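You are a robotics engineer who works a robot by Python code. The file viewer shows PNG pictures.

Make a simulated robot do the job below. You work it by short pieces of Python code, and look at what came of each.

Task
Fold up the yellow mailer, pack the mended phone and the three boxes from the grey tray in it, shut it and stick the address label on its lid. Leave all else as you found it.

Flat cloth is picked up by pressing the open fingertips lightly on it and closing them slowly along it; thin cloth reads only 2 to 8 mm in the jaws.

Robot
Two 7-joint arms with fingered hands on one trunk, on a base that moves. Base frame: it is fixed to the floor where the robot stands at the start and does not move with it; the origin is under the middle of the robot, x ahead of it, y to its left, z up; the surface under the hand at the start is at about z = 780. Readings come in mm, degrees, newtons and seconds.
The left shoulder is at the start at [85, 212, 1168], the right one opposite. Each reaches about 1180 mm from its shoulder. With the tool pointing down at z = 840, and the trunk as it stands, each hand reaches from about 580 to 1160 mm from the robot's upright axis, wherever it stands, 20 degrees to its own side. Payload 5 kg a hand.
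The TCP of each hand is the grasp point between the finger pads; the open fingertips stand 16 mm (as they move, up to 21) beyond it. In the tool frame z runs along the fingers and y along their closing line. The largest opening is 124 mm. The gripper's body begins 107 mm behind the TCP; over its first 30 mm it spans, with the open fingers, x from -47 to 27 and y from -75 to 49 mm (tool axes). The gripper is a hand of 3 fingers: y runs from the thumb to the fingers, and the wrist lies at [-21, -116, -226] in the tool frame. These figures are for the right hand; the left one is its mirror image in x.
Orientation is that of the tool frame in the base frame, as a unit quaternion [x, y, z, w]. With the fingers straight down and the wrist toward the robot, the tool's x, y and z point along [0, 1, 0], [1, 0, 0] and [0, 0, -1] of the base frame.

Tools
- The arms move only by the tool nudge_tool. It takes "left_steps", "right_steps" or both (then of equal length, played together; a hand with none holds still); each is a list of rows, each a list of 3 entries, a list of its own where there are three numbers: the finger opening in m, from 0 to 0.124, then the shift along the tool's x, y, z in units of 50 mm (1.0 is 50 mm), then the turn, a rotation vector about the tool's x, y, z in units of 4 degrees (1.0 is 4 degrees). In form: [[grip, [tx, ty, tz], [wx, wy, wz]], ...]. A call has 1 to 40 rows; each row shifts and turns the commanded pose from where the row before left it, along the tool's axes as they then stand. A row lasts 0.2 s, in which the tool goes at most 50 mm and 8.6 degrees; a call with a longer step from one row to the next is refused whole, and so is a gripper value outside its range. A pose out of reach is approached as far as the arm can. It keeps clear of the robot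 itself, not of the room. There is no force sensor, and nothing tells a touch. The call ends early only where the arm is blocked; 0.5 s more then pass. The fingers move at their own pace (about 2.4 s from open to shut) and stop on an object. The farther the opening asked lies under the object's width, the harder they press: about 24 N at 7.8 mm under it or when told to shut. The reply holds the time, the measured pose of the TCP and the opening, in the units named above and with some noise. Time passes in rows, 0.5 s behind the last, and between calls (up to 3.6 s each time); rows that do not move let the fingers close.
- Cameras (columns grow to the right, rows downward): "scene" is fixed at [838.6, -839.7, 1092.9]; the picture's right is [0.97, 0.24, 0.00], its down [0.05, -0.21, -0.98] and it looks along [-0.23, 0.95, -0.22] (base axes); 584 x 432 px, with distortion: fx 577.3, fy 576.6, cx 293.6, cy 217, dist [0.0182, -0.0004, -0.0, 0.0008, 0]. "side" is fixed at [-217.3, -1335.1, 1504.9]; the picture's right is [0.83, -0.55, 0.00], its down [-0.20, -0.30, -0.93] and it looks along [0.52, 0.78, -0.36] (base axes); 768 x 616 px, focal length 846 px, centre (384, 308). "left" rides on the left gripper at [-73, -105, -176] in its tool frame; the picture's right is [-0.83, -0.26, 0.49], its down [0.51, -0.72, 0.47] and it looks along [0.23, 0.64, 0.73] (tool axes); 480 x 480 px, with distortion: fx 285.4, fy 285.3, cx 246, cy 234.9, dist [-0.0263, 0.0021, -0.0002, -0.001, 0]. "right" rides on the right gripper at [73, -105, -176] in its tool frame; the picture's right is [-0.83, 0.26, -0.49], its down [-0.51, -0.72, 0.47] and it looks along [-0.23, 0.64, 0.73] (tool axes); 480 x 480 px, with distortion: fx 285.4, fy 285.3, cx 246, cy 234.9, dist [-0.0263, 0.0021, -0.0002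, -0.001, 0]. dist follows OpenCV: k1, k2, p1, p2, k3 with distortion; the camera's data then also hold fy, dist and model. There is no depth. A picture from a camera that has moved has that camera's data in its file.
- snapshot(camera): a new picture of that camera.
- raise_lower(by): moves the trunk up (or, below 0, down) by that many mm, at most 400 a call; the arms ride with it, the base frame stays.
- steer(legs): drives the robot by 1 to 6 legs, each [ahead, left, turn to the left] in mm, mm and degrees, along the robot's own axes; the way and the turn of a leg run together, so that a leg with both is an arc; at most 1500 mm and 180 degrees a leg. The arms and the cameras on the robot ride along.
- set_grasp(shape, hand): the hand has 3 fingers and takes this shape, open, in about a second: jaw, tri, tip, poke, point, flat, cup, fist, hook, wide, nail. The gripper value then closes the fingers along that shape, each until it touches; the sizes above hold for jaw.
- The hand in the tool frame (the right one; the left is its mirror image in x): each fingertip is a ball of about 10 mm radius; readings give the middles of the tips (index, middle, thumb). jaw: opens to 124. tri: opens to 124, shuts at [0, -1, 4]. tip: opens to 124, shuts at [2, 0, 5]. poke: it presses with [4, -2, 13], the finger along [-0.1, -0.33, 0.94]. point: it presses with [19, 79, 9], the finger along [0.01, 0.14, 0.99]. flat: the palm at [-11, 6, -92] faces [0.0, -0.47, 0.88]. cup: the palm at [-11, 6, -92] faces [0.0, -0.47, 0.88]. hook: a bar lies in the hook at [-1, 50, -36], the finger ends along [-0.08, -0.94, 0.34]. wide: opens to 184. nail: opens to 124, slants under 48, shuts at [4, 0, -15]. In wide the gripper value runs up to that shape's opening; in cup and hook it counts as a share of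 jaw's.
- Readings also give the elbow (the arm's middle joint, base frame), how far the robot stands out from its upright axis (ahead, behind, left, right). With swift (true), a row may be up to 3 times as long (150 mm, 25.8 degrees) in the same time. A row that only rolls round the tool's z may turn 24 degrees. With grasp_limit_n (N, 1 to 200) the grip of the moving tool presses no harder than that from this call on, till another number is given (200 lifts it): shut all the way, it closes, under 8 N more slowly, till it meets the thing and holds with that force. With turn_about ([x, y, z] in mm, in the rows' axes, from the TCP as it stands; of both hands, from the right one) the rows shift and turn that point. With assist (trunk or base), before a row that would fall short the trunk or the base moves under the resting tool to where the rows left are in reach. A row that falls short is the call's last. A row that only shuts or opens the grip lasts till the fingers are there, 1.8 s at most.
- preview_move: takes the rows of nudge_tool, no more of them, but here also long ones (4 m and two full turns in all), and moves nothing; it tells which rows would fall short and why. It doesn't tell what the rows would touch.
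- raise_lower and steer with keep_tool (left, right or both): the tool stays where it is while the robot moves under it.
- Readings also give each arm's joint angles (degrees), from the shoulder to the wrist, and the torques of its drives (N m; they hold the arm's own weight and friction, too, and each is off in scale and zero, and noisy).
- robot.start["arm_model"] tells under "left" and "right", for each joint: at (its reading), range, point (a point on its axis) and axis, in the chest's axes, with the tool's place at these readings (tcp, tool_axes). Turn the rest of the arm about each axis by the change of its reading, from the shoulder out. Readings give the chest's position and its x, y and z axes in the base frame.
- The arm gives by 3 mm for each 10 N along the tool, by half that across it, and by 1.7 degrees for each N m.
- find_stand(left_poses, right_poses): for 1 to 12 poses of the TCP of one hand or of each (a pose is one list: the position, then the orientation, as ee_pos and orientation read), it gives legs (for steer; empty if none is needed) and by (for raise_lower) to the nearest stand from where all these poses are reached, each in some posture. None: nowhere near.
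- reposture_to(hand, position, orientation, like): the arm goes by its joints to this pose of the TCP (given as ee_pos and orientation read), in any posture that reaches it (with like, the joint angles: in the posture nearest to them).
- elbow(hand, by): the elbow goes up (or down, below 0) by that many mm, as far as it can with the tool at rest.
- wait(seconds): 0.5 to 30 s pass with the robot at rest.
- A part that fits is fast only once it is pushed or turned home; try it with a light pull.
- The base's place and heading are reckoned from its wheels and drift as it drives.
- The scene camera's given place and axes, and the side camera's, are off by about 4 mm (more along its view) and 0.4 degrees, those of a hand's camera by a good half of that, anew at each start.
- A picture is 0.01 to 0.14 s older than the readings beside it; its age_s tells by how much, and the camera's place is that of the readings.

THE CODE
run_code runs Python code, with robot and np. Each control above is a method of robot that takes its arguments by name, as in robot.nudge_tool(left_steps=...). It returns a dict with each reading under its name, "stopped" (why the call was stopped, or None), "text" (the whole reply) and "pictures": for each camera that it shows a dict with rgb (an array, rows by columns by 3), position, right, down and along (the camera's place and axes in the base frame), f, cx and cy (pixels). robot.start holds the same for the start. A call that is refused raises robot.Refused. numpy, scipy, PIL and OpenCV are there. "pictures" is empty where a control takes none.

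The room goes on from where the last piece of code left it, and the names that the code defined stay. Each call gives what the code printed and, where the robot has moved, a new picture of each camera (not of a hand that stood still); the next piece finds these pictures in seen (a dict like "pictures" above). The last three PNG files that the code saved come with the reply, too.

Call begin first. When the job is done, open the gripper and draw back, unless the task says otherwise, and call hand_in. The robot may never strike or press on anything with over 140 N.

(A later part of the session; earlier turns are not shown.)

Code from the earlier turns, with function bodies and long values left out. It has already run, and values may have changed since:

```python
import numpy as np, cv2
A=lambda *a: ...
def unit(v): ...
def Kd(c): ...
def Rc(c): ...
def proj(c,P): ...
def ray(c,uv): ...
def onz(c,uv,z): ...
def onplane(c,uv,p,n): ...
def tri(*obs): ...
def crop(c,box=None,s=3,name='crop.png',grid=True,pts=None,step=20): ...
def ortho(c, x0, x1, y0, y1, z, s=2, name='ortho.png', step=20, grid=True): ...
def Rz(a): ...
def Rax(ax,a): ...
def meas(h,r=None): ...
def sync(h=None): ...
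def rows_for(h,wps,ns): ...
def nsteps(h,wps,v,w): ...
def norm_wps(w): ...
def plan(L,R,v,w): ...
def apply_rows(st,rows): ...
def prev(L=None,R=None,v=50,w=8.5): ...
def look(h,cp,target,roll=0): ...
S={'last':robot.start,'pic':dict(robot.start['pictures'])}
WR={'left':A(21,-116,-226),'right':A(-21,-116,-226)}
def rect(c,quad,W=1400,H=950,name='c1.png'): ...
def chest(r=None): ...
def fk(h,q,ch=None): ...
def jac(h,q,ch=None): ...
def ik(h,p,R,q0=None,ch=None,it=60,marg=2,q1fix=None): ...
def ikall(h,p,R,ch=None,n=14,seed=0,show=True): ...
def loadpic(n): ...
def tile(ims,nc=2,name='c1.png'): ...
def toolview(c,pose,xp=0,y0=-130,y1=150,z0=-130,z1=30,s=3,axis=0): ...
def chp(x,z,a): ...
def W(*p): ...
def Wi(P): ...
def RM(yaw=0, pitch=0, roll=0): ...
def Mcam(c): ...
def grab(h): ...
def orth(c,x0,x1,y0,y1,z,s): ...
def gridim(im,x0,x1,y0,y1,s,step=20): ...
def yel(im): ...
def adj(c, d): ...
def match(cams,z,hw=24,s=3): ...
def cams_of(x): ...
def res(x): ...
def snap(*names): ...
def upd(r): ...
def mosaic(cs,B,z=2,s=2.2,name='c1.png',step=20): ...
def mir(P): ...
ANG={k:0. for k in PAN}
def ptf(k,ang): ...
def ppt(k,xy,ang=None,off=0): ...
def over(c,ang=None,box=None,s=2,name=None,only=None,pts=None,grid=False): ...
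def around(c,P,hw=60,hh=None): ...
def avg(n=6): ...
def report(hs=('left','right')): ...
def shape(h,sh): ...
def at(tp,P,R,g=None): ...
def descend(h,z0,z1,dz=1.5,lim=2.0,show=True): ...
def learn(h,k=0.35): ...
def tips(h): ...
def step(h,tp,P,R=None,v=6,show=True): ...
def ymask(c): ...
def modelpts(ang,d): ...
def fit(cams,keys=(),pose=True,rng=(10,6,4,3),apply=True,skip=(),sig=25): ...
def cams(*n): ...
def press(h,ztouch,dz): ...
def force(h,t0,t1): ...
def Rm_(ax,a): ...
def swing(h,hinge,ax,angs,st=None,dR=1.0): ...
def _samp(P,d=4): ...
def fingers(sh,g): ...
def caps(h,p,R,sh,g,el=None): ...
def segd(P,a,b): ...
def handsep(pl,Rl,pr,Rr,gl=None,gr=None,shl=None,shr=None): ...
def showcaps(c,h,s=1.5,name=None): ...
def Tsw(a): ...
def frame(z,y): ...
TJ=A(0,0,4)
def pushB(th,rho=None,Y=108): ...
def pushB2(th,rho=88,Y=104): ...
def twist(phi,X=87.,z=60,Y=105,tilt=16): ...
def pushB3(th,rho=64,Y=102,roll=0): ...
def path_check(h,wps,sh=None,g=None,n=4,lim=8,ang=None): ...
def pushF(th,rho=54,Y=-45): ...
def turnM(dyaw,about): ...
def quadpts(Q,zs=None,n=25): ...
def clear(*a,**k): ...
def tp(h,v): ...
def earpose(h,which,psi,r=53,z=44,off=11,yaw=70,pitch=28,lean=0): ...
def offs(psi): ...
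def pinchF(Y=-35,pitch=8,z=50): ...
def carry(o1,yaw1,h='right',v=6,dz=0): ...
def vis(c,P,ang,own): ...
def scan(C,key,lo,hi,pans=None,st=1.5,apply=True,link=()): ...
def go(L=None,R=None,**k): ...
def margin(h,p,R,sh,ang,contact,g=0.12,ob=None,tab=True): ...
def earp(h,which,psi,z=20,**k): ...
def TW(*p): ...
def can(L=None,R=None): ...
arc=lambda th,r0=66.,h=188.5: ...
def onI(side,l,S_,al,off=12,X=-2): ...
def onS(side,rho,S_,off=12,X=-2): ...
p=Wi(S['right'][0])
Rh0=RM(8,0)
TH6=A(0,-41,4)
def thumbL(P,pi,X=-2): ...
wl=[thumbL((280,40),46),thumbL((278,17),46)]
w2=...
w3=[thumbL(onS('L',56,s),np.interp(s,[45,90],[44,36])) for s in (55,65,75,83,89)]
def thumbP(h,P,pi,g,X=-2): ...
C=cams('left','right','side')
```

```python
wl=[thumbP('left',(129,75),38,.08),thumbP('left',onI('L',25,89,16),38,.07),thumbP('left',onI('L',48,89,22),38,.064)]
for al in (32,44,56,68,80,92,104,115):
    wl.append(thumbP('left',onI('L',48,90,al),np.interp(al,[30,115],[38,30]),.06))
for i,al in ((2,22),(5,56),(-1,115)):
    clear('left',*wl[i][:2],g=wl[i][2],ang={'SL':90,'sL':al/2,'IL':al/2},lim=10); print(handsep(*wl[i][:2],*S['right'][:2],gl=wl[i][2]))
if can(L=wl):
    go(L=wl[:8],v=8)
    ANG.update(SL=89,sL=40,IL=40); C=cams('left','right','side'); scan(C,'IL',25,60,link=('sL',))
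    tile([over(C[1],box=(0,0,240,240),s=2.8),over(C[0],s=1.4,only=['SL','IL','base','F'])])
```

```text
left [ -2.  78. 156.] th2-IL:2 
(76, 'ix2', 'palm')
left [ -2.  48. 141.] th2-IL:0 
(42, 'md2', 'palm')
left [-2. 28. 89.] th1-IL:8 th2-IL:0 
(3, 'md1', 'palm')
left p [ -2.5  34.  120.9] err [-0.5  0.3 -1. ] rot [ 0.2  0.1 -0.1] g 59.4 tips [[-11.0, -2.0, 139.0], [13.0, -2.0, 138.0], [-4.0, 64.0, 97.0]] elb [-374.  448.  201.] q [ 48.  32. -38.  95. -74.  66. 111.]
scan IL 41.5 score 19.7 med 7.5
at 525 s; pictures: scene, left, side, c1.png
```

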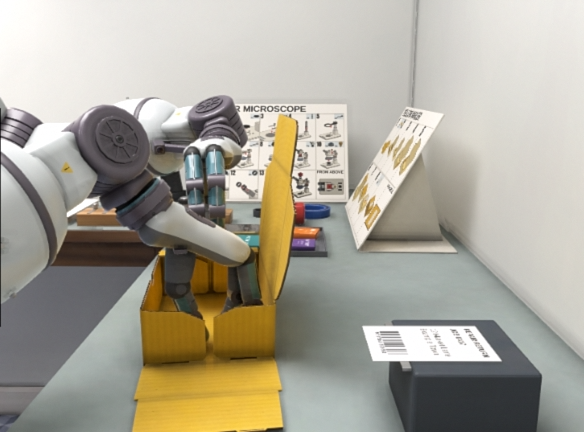

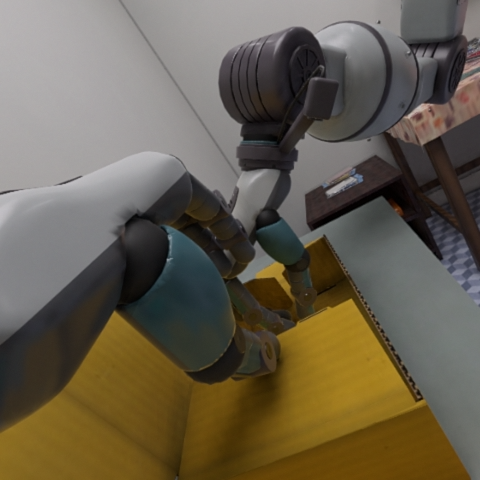

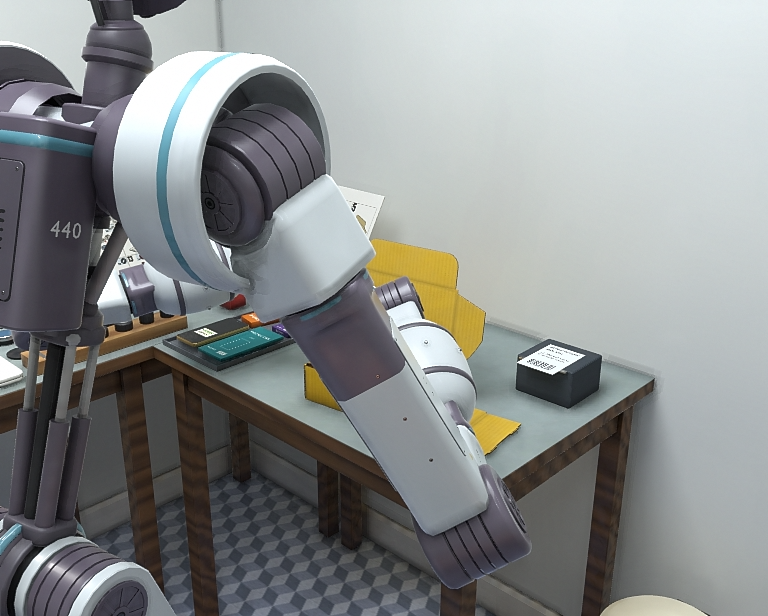

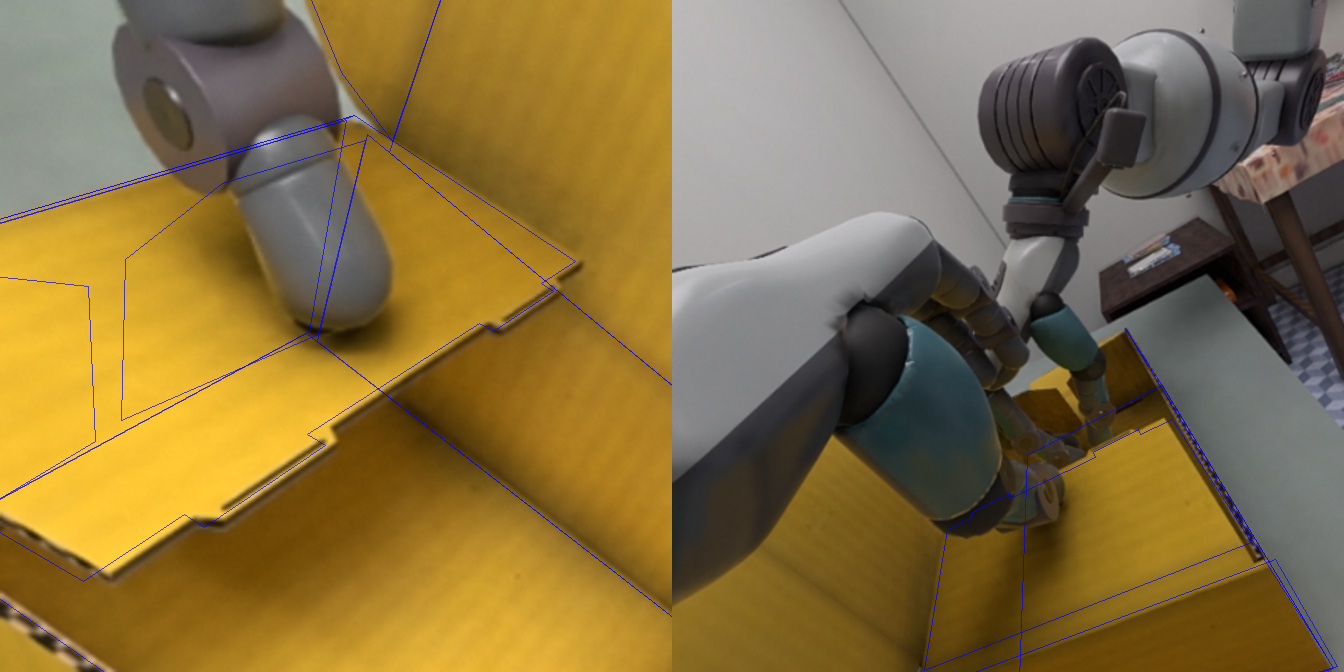

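```python
wl=[thumbP('left',onI('L',l,90,al),pi,g) for al,l,pi,g in ((86,49,29,.052),(94,50,25,.044),(102,51,21,.036),(110,52,17,.03),(118,53,13,.024),(126,53,9,.024))]
for i,al in ((1,94),(3,110),(-1,126)):
    clear('left',*wl[i][:2],g=wl[i][2],ang={'SL':90,'sL':al/2,'IL':al/2},lim=10); print(handsep(*wl[i][:2],*S['right'][:2],gl=wl[i][2]))
go(L=wl,v=5)
ANG.update(SL=88,sL=63,IL=63); C=cams('left','right','side'); scan(C,'IL',45,80,link=('sL',)); scan(C,'SL',70,95,pans=['SL','IL'],apply=False)
tile([over(C[1],box=(0,0,240,240),s=2.8),over(C[0],s=1.4,only=['SL','IL','base','F'])])
```

```text
left [ -2.  31. 101.] th2-IL:1 
(13, 'md1', 'palm')
left [-2. 33. 79.] th2-IL:1 
(12, 'md0', 'palm')
left [-2. 37. 60.] th2-IL:1 
(13, 'md0', 'palm')
left p [-2.2 31.2 64. ] err [-0.2 -6.1  4.2] rot [ 0.3  0.3 -0. ] g 19.7 tips [[-10.0, 9.0, 62.0], [13.0, 10.0, 63.0], [-2.0, 48.0, 58.0]] elb [-331.  446.  227.] q [ 55.  32. -51.  97. -96.  69. 127.]
scan IL 51.0 score 12.9 med 9.5
scan SL 74.5 score 18.5 med 15.1
at 529 s; pictures: scene, left, side, c1.png
```

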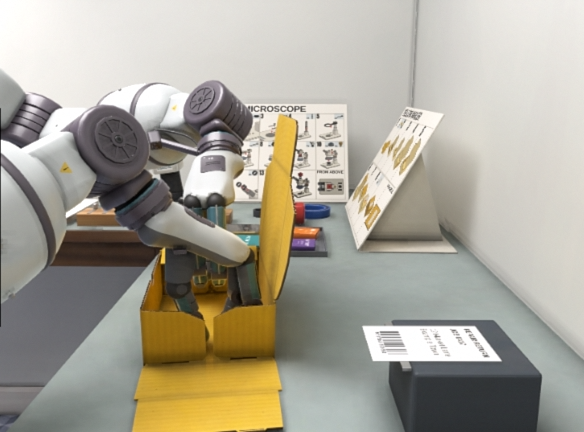

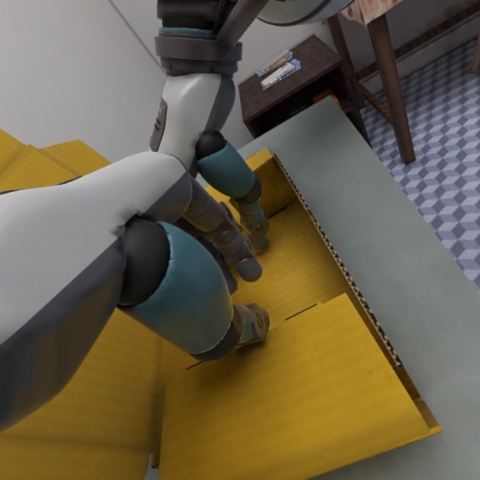

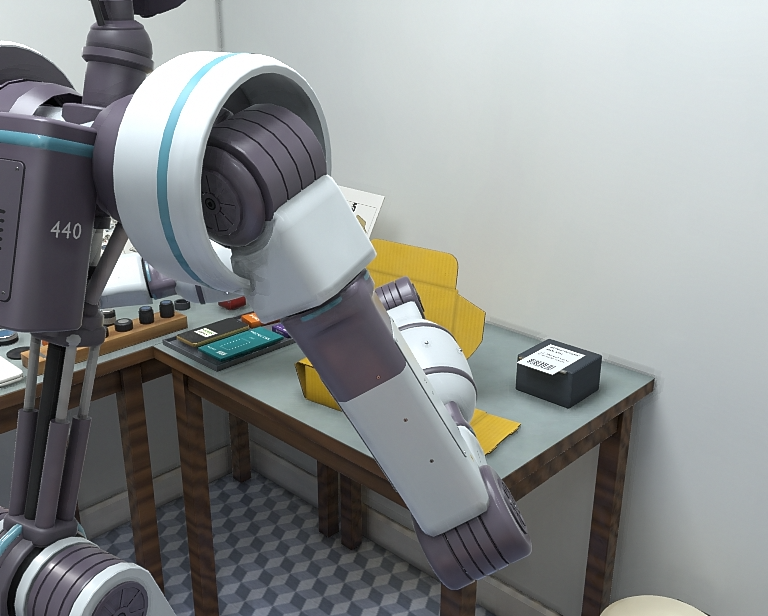

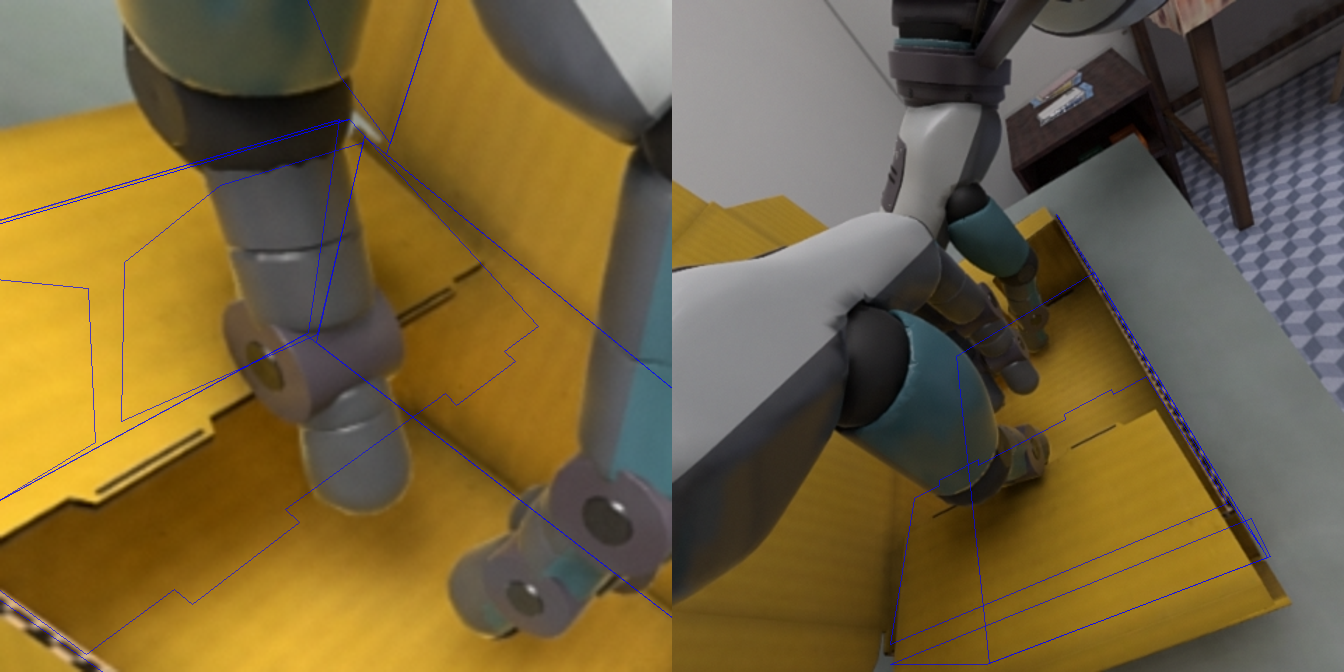

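```python
print(S['last']['left_joint torques'])
p=Wi(S['left'][0]); go(L=[(W(p+A(0,-2,20)),),(W(p+A(0,10,60)),),(W(p+A(0,40,110)),RM(-90,25))],v=10); learn('left',.5); print(S['last']['left_joint torques'])
ANG.update(SL=62,sL=33,IL=33); C=cams(); C.append(snap('side')); fit(C,['SL','IL','F','B'],rng=(10,8,6,4,3))
a=(ANG['sL']+ANG['IL'])/2; ANG.update(sL=a,IL=a); print(ANG['SL'],2*a)
tile([over(C[2],box=(0,0,300,300),s=2.2),over(C[1],s=1.4,only=['SL','IL','base','F'])])
```

```text
[26.58, 20.79, 12.14, 4.33, -3.19, 1.12, -1.16]
left p [ -1.1  78.3 169. ] err [ 0.9  1.1 -0.8] rot [ 0.1 -0.2  0.1] g 23.2 tips [[-9.0, 57.0, 173.0], [14.0, 57.0, 174.0], [-2.0, 97.0, 155.0]] elb [-359.  488.  235.] q [ 53.  37. -39. 100. -78.  70. 120.]
[28.67, 11.32, 13.72, 9.3, 0.77, -1.2, -0.97]
fit d [2.2 0.3 0.1] {'SL': (59.6, 13), 'IL': (37.1, 13), 'F': (89.6, 131), 'B': (88.6, 0)} n 520 inl 0.79
59.62581925034662 70.11115479306977
at 532 s; pictures: scene, left, side, c1.png
```

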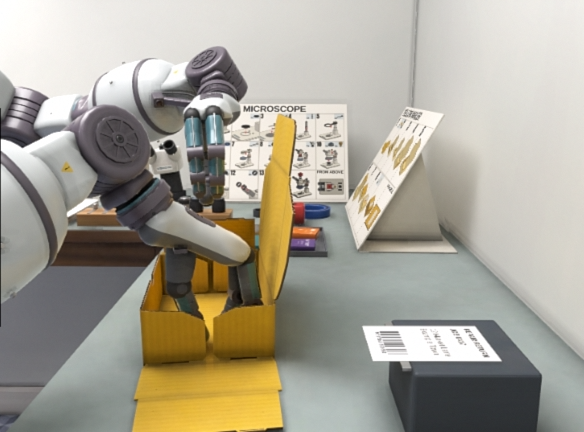

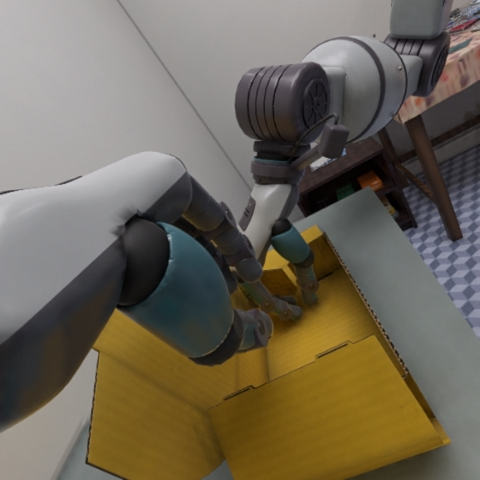

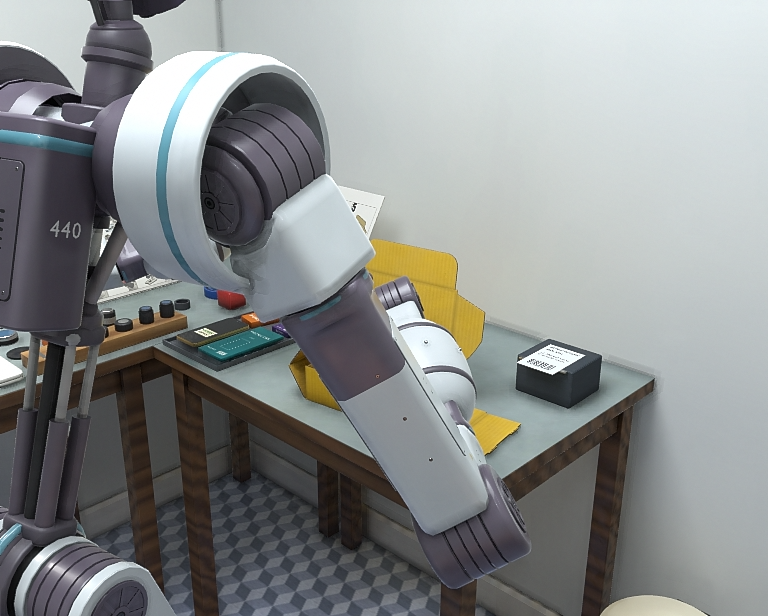

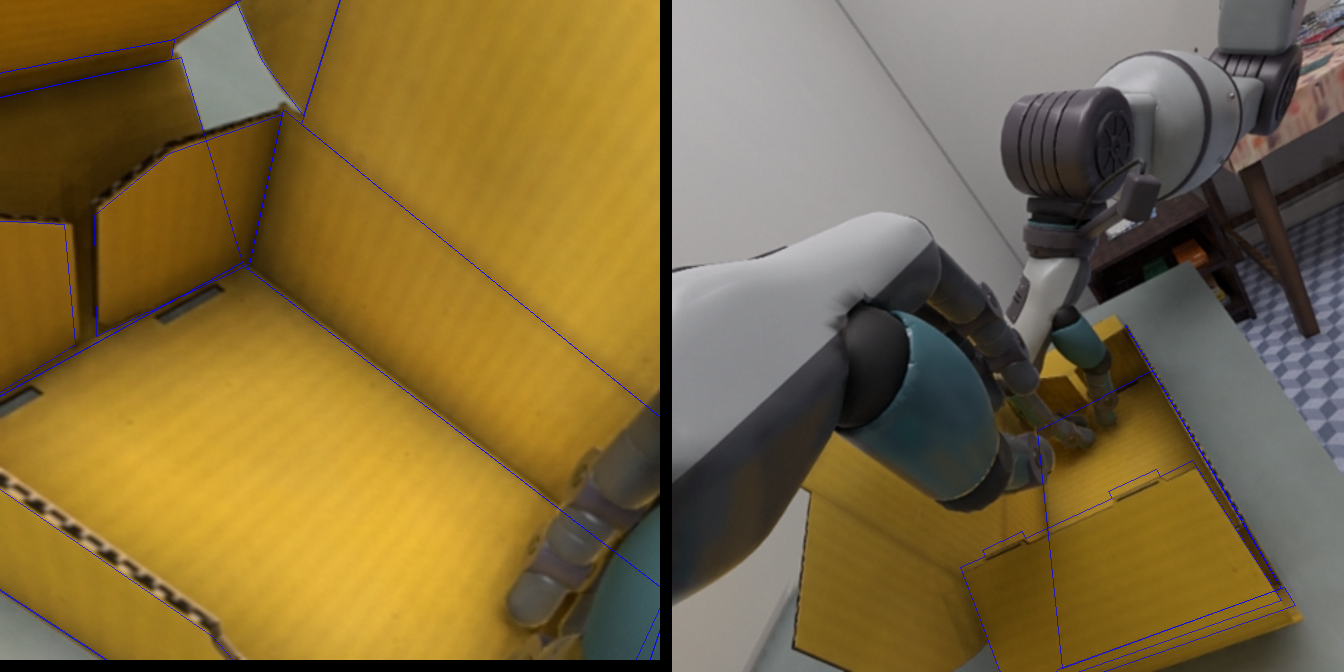

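```python
def roll(h,al,S_=90,rho=None,l=None,X=-2):
    side='L' if h=='left' else 'R'; sg=1 if h=='left' else -1
    rho=rho or np.interp(al,[70,130,180],[46,30,24]); l=l or np.interp(al,[70,150,180],[50,50,44])
    T=onS(side,rho,S_,12,X); F_=onI(side,l,S_,al,np.interp(al,[90,160],[13.5,11]),X)
    dy,dz=(T[1]-F_[1])*sg,F_[2]-T[2]; pi=np.degrees(np.arctan2(dz,dy)); g=max(0,np.hypot(dy,dz)-21)/1000
    return thumbP(h,T,pi,round(g,3),X),pi
ANG.update(SL=58)
for al in (70,90,110,130,150,165,178):
    w,pi=roll('left',al); print(al,round(pi),w[2],handsep(*w[:2],*S['right'][:2],gl=w[2])[0],end=' '); clear('left',*w[:2],g=w[2],ang={'SL':90,'sL':al/2,'IL':al/2},lim=8)
w0=[(W(-2,170,170),RM(-90,40),0.124),thumbP('left',(185,70),46,.124),thumbP('left',onS('L',46,48),46,.124)]
w1=[thumbP('left',onS('L',46,s),46,.124) for s in (58,68,78,85,89)]
path_check('left',w0,lim=8)
for s in (58,75,90): clear('left',*thumbP('left',onS('L',46,s),46,.124)[:2],g=.124,ang={'SL':s},lim=8)
print(can(L=w0+w1+[roll('left',a)[0] for a in range(70,181,20)]))
```

```text
70 45 0.062 85 left [ -2. 101.  80.] th2-eFL:-0 ix2-IL:2 md2-IL:2 
90 35 0.061 73 left [-2. 96. 69.] th2-eFL:-0 ix2-IL:2 md2-IL:2 
110 26 0.056 69 left [-2. 94. 57.] th2-eFL:-0 ix2-IL:1 md2-IL:1 
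130 17 0.046 66 left [-2. 96. 45.] th2-eFL:-1 ix2-IL:-0 md2-IL:-0 
150 6 0.033 71 left [ -2. 101.  36.] th2-eFL:-1 ix2-IL:-1 md2-IL:-1 
165 3 0.021 79 left [ -2. 106.  32.] th1-eFL:7 th2-eFL:-2 ix2-IL:-1 md2-IL:-2 
178 3 0.011 85 left [ -2. 111.  30.] th1-eFL:6 th2-eFL:-2 ix1-IL:8 ix2-IL:-1 md2-IL:-2 
   left [ -2. 113.  92.] th2-SL:7 
   left [ -2. 106.  81.] th1-SL:6 th2-SL:7 
left [ -2. 101.  88.] th1-SL:-1 th2-SL:-1 
left [-2. 90. 96.] th1-SL:6 th2-SL:-1 
left [ -2.  78. 101.] th2-eFL:-1 
True
at 532 s; pictures: scene, side
```

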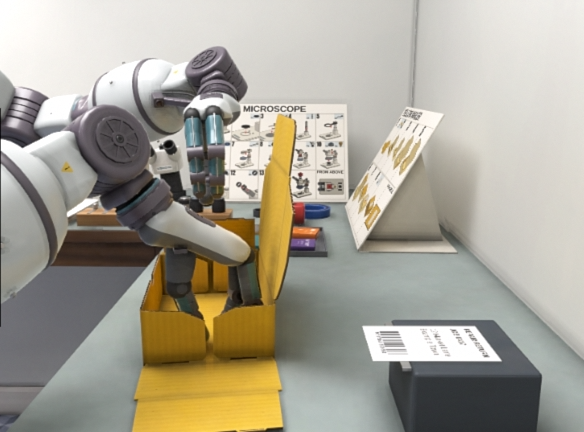

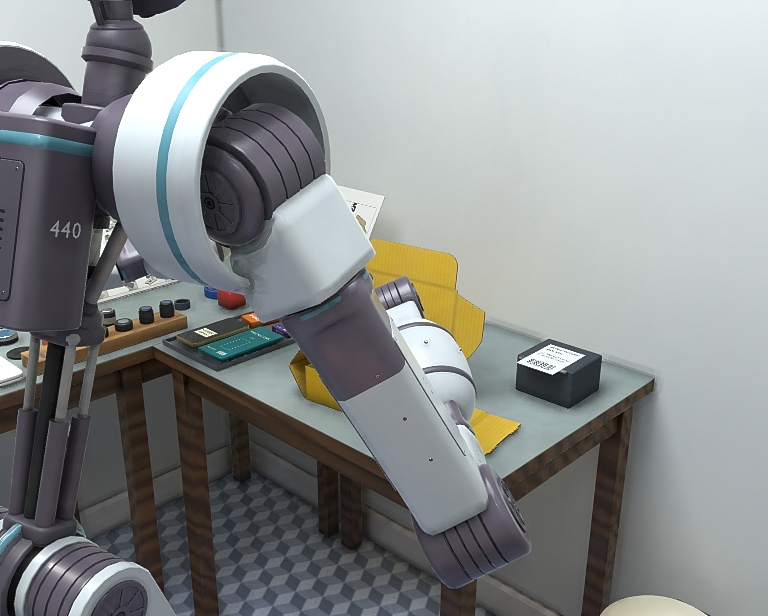

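```python
go(L=w0[0],v=15,quiet=True); upd(robot.wait(seconds=1)); learn('left')
go(L=w0[1:],v=14,quiet=True); learn('left'); go(L=w1,v=6)
go(L=[thumbP('left',onS('L',46,89),46,g/1000) for g in range(117,63,-7)],v=3,quiet=True); upd(robot.wait(seconds=0.5)); report(['left'])
C=cams('right'); ANG.update(SL=89); scan(C,'IL',25,50,link=('sL',))
go(L=[roll('left',a,89)[0] for a in (72,84,96,108,120,132)],v=5)
C=cams('left','right'); scan(C,'IL',50,80,link=('sL',))
tile([over(C[1],box=(0,0,240,240),s=2.8,only=['IL','base']),over(C[0],s=1.4,only=['SL','IL','base','F'])])
```

```text
left p [ -2.4  79.7 100.7] err [-0.4  0.7  0. ] rot [ 0.   0.2 -0.3] g 122.8 tips [[-12.0, 27.0, 149.0], [14.0, 25.0, 149.0], [-3.0, 129.0, 47.0]] elb [-405.  439.  175.] q [ 42.  30. -31.  86. -61.  73.  96.]
left p [-1.7 99.7 82. ] err [ 0.3 -0.1  0.2] rot [-0.1  0.1 -0.3] g 112.9 tips [[-10.0, 53.0, 120.0], [15.0, 50.0, 127.0], [-1.0, 138.0, 35.0]] elb [-410.  445.  172.] q [ 42.  31. -30.  83. -60.  74.  93.]
scan IL 34.0 score 2.6 med 1.5
left p [ -3.6 101.9  44.5] err [-1.6  4.8  0.4] rot [0.6 0.2 0.4] g 56.5 tips [[-11.0, 66.0, 51.0], [12.0, 67.0, 51.0], [-4.0, 137.0, 31.0]] elb [-375.  474.  217.] q [ 50.  36. -44.  93. -86.  69. 113.]
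scan IL 50.0 score 10.6 med 4.8
at 549 s; pictures: scene, left, side, c1.png
```

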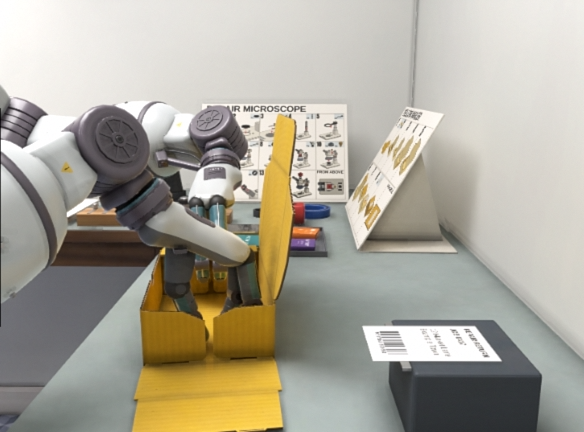

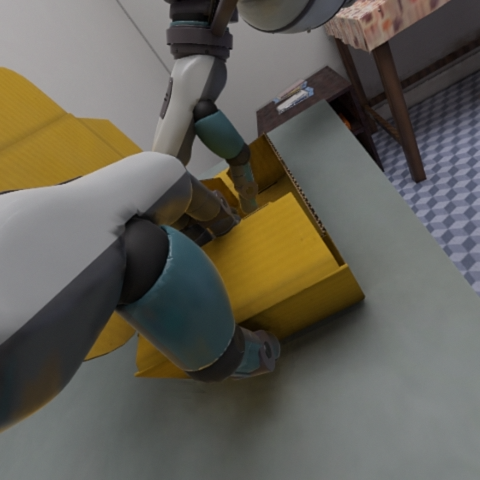

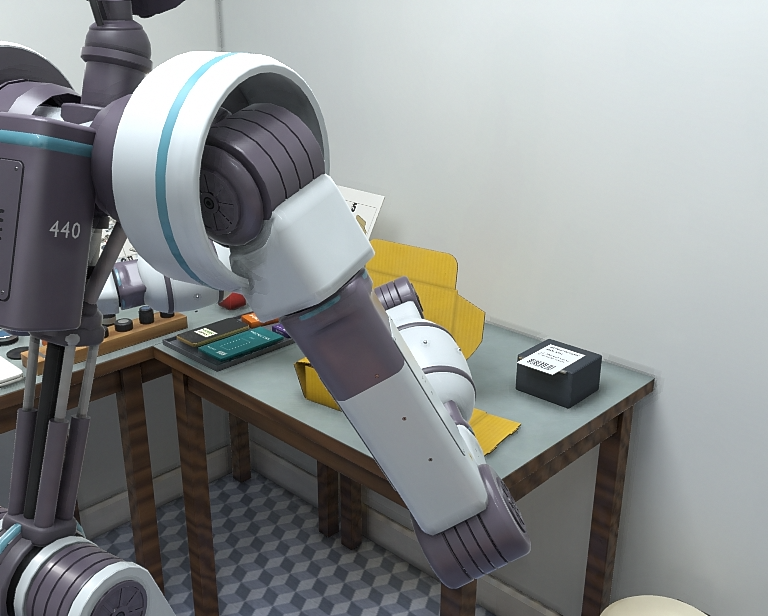

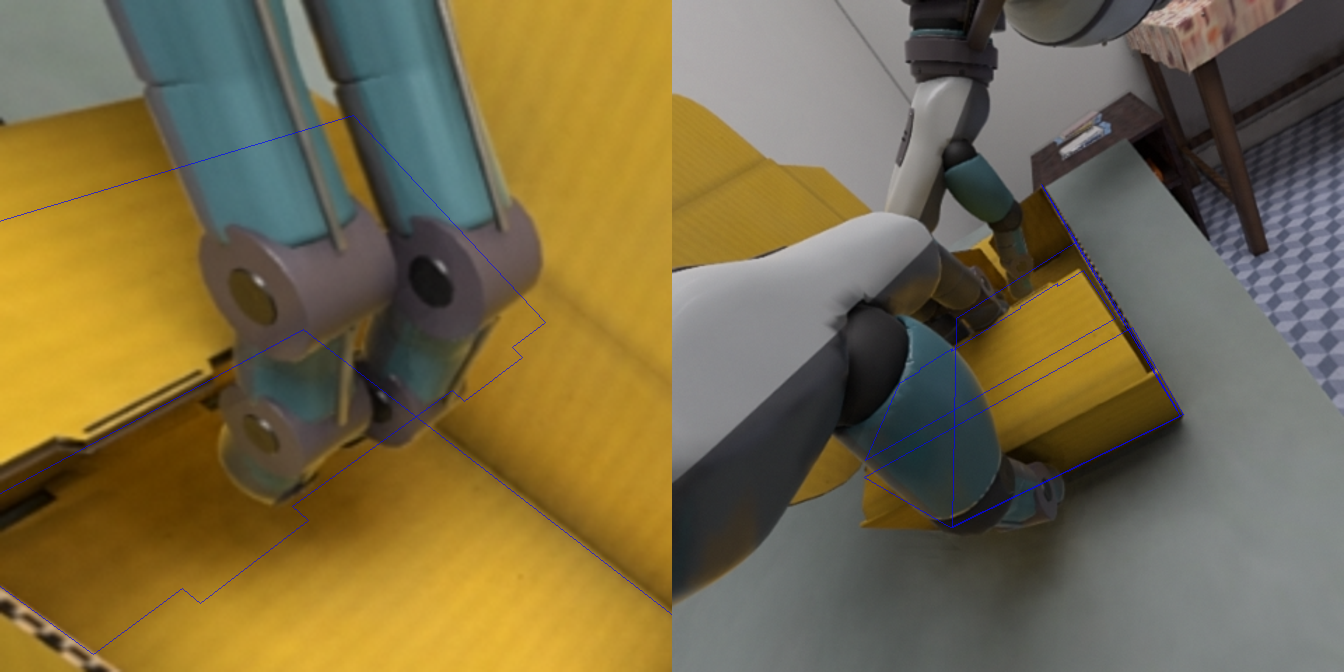

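```python
go(L=(None,None,0.085),quiet=True); upd(robot.wait(seconds=0.5)); report(['left'])
p=Wi(S['left'][0]); go(L=[(W(p+A(0,0,25)),),(W(p+A(0,12,60)),),(W(p+A(0,25,120)),RM(-90,30))],v=10); learn('left',.5)
ANG.update(SL=58,sL=37,IL=37); C=cams(); C.append(snap('side')); fit(C,['SL','IL','F','B'],rng=(10,8,6,4,3))
a=(ANG['sL']+ANG['IL'])/2; ANG.update(sL=a,IL=a); print(ANG['SL'],2*a)
```

```text
left p [-1.9 96.9 43.7] err [ 0.1 -0.2 -0.4] rot [-0.1  0.2 -0.1] g 83.3 tips [[-11.0, 46.0, 54.0], [14.0, 46.0, 54.0], [-1.0, 147.0, 26.0]] elb [-375.  474.  215.] q [ 50.  35. -44.  92. -85.  69. 112.]
left p [ -1.1 121.7 163. ] err [ 0.9 -0.4 -1.1] rot [-0.2  0.1  0. ] g 83.5 tips [[-10.0, 74.0, 185.0], [15.0, 74.0, 185.0], [-1.0, 166.0, 134.0]] elb [-384.  499.  233.] q [ 50.  39. -35.  96. -70.  72. 112.]
fit d [ 0.6 -0.3 -0.1] {'SL': (64.0, 43), 'IL': (38.9, 9), 'F': (89.3, 122), 'B': (88.4, 4)} n 564 inl 0.79
63.980511604188024 75.92458126121248
at 554 s; pictures: scene, left, side
```

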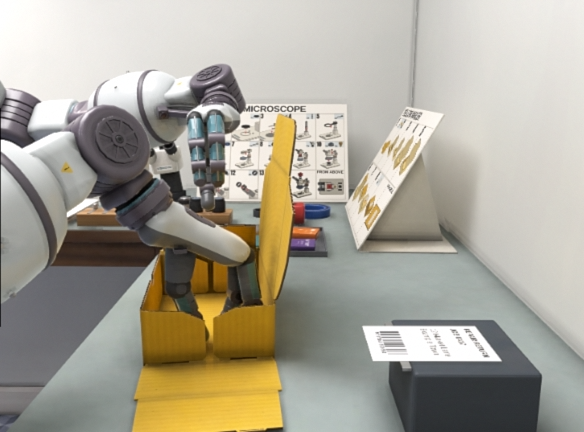

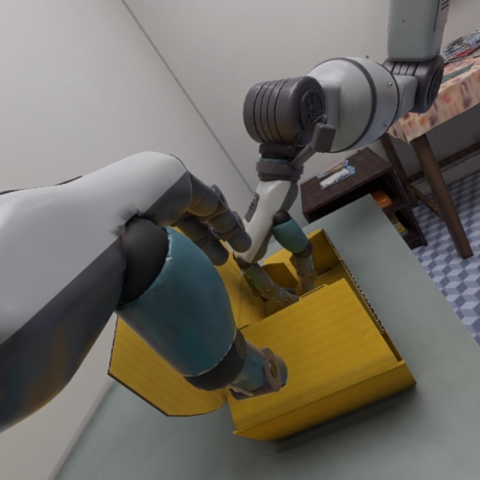

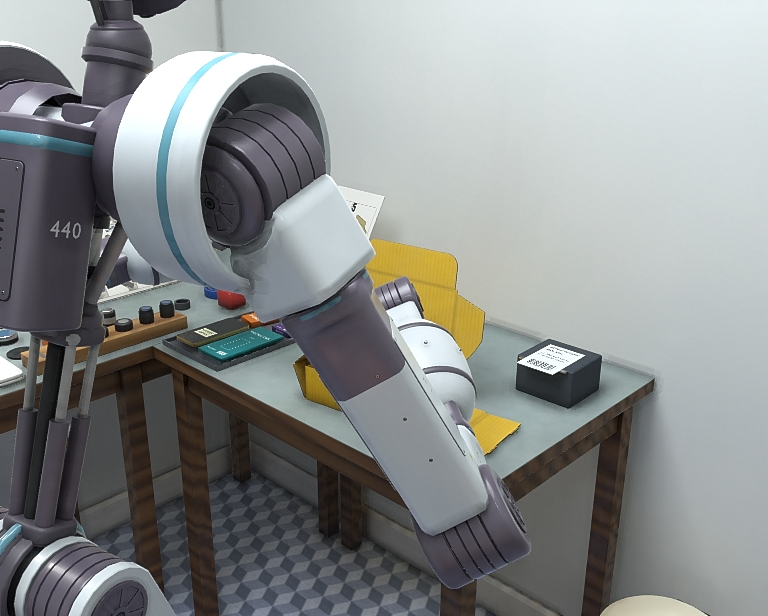

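```python
from scipy.optimize import brentq
def roll2(h,S_,al,rho,g=0.044,X=-2,back=0):
    side='L' if h=='left' else 'R'; sg=1 if h=='left' else -1
    T=onS(side,rho,S_,12,X); F_=lambda l:onI(side,l,S_,al,13,X)
    l=brentq(lambda l:np.linalg.norm(F_(l)-T)-(g*1000+21),5,90); F1=F_(l)
    pi=np.degrees(np.arctan2(F1[2]-T[2],(T[1]-F1[1])*sg)); p,R,_=thumbP(h,T,pi,g,X)
    return (p-R[:,2]*back,R,g),pi,l
SEQ=((64,77,62),(74,80,60),(84,84,58),(89,92,56),(89,102,53),(89,112,50),(89,122,47),(89,133,44))
for s in SEQ:
    w,pi,l=roll2('left',*s); print(s,round(pi),round(l),Wi(w[0]+w[1]@WR['left']).round(0),end=' '); clear('left',*w[:2],g=.044,ang={'SL':s[0],'sL':s[1]/2,'IL':s[1]/2},lim=6)
go(L=(None,None,0.044),quiet=True); upd(robot.wait(seconds=0.5))
w0=[roll2('left',*SEQ[0],back=b)[0] for b in (45,15)]; w0[0]=(w0[0][0]+A(0,0,15),)+w0[0][1:]
path_check('left',w0,lim=5); print(can(L=w0+[roll2('left',*s)[0] for s in SEQ]))
```

```text
(64, 77, 62) 59 42 [ 19. 393. 100.] left [ -2. 140.  82.] th2-SL:-0 ix2-IL:1 md2-IL:2 
(74, 80, 60) 48 41 [ 19. 371. 146.] left [ -2. 125.  83.] th2-SL:-0 ix2-IL:1 md2-IL:2 
(84, 84, 58) 37 40 [ 19. 339. 190.] left [ -2. 110.  81.] th2-SL:-0 ix2-IL:1 md2-IL:1 
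(89, 92, 56) 28 40 [ 19. 311. 220.] left [ -2. 101.  76.] th2-SL:-0 ix2-IL:1 md2-IL:1 
(89, 102, 53) 24 41 [ 19. 297. 231.] left [ -2. 100.  71.] th2-SL:-0 ix2-IL:1 md2-IL:1 
(89, 112, 50) 19 42 [ 19. 280. 242.] left [-2. 98. 65.] th2-SL:-0 ix2-IL:1 md2-IL:1 
(89, 122, 47) 12 46 [ 19. 258. 255.] left [-2. 97. 59.] th2-SL:-0 ix2-IL:1 md2-IL:1 
(89, 133, 44) 3 51 [ 19. 225. 270.] left [-2. 96. 51.] th2-SL:-0 ix2-IL:1 md2-IL:1 
True
at 557 s; pictures: scene, left, side
```

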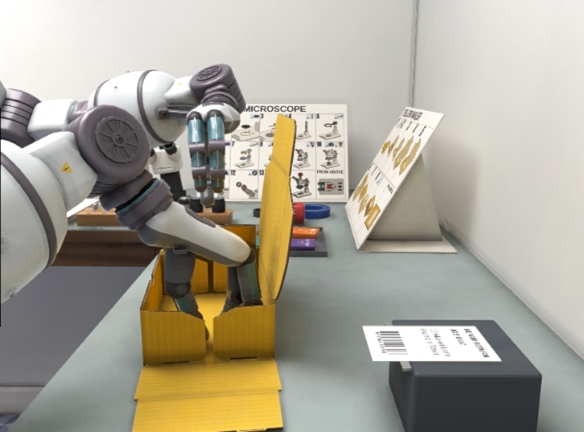

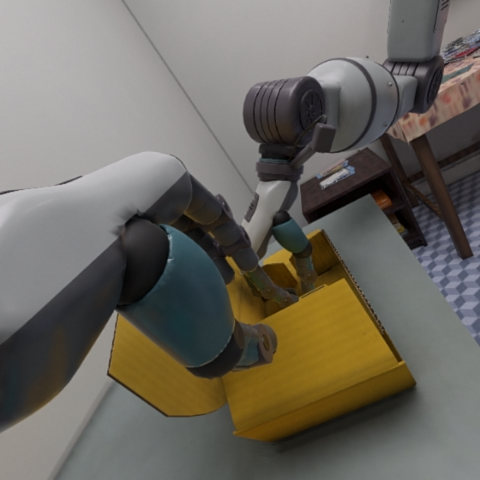

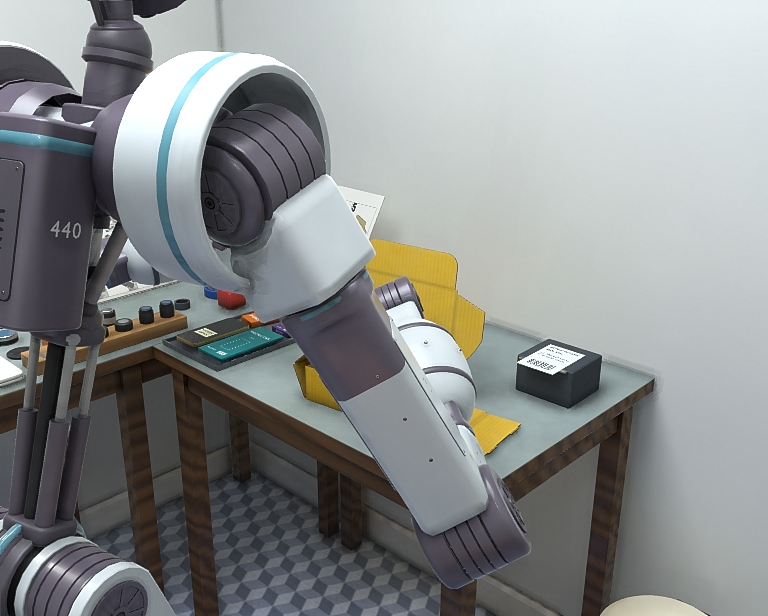

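```python
import glob, inspect
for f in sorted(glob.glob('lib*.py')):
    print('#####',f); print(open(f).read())
```

```text
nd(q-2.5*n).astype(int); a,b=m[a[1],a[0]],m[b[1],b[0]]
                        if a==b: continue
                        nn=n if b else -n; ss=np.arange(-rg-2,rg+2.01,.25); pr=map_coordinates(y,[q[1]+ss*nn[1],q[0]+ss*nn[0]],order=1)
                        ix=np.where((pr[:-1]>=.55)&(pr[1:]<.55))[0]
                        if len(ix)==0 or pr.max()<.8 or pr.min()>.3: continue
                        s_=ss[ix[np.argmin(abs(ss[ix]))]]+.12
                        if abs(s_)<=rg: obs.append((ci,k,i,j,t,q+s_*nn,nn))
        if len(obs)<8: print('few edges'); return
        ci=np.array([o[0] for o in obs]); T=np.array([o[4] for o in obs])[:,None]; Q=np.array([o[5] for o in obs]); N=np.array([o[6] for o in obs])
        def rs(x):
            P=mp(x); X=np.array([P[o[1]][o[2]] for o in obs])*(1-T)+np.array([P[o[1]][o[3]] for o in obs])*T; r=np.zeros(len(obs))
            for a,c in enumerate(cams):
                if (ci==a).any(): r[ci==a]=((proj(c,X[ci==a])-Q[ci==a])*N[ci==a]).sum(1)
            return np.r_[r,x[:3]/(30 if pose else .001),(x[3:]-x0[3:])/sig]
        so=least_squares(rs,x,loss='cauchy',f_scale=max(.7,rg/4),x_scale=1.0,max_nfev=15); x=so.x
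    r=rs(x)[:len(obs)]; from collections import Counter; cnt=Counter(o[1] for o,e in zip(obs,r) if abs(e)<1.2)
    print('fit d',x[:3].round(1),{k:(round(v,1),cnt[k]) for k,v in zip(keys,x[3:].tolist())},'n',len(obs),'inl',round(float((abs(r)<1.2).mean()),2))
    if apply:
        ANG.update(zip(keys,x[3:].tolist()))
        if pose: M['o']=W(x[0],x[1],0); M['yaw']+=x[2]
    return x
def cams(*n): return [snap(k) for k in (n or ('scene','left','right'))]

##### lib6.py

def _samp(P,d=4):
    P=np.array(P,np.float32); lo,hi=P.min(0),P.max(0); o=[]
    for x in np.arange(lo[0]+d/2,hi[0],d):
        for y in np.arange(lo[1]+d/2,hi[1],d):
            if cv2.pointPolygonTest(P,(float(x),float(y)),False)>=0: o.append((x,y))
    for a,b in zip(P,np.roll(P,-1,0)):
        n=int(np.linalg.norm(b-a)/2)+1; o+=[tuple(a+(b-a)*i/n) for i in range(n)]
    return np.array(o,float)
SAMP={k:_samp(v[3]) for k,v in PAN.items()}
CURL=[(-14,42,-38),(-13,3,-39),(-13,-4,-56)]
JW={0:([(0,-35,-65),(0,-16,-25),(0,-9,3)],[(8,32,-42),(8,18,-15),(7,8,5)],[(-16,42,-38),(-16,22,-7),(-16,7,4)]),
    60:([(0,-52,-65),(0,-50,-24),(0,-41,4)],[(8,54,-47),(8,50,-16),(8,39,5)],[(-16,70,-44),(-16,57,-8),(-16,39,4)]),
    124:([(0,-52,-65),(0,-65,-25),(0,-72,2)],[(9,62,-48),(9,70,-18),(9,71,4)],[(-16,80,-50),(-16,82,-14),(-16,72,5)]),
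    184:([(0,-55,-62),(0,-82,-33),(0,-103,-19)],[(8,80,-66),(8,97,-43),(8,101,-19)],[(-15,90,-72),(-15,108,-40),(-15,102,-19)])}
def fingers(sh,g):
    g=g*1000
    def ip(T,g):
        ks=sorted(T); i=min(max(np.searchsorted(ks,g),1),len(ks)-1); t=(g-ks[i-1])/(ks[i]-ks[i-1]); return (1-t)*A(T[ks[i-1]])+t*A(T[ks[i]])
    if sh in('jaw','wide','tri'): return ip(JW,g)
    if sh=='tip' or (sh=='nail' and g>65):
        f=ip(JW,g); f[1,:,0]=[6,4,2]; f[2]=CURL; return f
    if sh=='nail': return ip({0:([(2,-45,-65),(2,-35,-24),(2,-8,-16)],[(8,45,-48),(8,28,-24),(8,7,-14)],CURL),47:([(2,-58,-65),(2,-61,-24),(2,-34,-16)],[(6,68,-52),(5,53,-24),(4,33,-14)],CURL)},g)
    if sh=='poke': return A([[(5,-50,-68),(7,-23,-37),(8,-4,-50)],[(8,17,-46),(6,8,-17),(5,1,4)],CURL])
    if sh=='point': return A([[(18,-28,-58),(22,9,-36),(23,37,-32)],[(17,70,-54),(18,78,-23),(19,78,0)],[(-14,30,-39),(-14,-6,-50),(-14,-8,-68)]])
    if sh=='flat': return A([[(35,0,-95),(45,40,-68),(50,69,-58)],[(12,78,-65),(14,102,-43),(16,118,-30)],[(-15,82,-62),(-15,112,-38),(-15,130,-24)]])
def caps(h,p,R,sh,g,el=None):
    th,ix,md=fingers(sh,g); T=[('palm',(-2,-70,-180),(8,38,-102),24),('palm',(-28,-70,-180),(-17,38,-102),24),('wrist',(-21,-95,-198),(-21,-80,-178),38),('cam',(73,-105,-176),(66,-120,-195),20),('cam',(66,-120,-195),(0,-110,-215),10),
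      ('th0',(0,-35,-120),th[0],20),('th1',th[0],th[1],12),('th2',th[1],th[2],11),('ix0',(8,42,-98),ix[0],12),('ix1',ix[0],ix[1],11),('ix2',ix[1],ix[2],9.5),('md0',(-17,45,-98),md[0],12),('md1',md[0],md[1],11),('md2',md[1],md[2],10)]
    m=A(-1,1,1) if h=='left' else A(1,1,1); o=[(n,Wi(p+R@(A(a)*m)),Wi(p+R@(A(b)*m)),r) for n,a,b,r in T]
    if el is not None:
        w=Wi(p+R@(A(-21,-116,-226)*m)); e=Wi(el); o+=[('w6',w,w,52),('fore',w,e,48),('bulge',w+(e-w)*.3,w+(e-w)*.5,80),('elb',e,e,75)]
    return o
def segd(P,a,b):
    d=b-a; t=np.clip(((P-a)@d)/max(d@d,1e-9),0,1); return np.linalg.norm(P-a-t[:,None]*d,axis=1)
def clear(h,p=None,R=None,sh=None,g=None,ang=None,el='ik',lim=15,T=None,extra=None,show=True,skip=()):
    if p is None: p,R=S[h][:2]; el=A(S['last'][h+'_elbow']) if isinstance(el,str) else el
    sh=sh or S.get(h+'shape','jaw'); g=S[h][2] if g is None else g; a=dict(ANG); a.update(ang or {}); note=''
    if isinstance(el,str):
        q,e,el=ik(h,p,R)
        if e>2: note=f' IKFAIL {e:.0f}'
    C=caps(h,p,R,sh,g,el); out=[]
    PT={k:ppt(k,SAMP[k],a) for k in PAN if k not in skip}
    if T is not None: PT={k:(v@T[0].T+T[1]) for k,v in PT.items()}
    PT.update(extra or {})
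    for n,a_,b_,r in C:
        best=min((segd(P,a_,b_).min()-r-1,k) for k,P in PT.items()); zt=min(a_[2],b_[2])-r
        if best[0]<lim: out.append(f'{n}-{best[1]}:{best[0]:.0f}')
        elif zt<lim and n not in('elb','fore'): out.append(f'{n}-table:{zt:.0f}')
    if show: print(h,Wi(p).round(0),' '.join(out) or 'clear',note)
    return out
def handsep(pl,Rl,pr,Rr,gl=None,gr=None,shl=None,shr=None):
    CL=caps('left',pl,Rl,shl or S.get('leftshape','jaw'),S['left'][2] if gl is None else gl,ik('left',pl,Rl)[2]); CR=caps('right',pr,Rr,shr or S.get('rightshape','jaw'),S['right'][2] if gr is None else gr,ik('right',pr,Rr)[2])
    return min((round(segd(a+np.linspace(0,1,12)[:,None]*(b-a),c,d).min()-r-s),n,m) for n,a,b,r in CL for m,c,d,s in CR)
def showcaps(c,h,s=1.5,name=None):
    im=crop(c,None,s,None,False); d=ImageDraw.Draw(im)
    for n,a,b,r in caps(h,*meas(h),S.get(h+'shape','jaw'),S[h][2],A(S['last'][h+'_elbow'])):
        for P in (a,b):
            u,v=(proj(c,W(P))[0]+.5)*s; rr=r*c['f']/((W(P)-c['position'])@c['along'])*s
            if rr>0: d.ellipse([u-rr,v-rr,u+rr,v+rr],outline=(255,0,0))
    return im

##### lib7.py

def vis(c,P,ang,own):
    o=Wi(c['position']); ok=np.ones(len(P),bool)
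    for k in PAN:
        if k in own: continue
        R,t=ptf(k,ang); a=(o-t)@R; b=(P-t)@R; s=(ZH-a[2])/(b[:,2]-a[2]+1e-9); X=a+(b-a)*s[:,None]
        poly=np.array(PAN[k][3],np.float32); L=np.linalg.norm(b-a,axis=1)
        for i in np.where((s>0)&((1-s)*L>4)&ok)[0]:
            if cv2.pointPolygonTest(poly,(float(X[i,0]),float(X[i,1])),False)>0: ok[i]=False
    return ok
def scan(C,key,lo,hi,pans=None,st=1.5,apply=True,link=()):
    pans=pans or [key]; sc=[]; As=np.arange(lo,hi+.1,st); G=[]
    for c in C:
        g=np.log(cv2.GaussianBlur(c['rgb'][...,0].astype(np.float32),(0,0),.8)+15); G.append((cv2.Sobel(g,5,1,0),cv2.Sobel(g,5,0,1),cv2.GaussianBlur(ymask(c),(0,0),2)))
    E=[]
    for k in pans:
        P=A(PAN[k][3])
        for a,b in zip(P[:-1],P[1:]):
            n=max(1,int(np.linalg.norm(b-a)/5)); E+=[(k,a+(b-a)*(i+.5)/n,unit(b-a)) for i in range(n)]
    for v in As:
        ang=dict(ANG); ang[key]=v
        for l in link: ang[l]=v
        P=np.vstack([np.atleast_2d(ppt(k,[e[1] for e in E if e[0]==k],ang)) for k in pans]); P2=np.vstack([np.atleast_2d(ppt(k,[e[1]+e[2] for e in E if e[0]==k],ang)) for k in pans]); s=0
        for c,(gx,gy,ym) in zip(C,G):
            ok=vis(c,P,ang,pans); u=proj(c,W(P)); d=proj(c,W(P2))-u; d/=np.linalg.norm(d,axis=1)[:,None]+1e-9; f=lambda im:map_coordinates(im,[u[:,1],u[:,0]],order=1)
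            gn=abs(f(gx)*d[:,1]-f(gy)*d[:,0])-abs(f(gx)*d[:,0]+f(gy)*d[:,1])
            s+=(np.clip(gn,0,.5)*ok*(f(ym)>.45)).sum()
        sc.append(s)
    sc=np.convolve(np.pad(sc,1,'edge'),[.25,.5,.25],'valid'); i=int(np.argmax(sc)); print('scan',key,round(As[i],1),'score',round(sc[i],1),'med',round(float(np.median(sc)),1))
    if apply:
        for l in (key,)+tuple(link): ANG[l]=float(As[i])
at 557 s; pictures: none, as the robot has not moved
```

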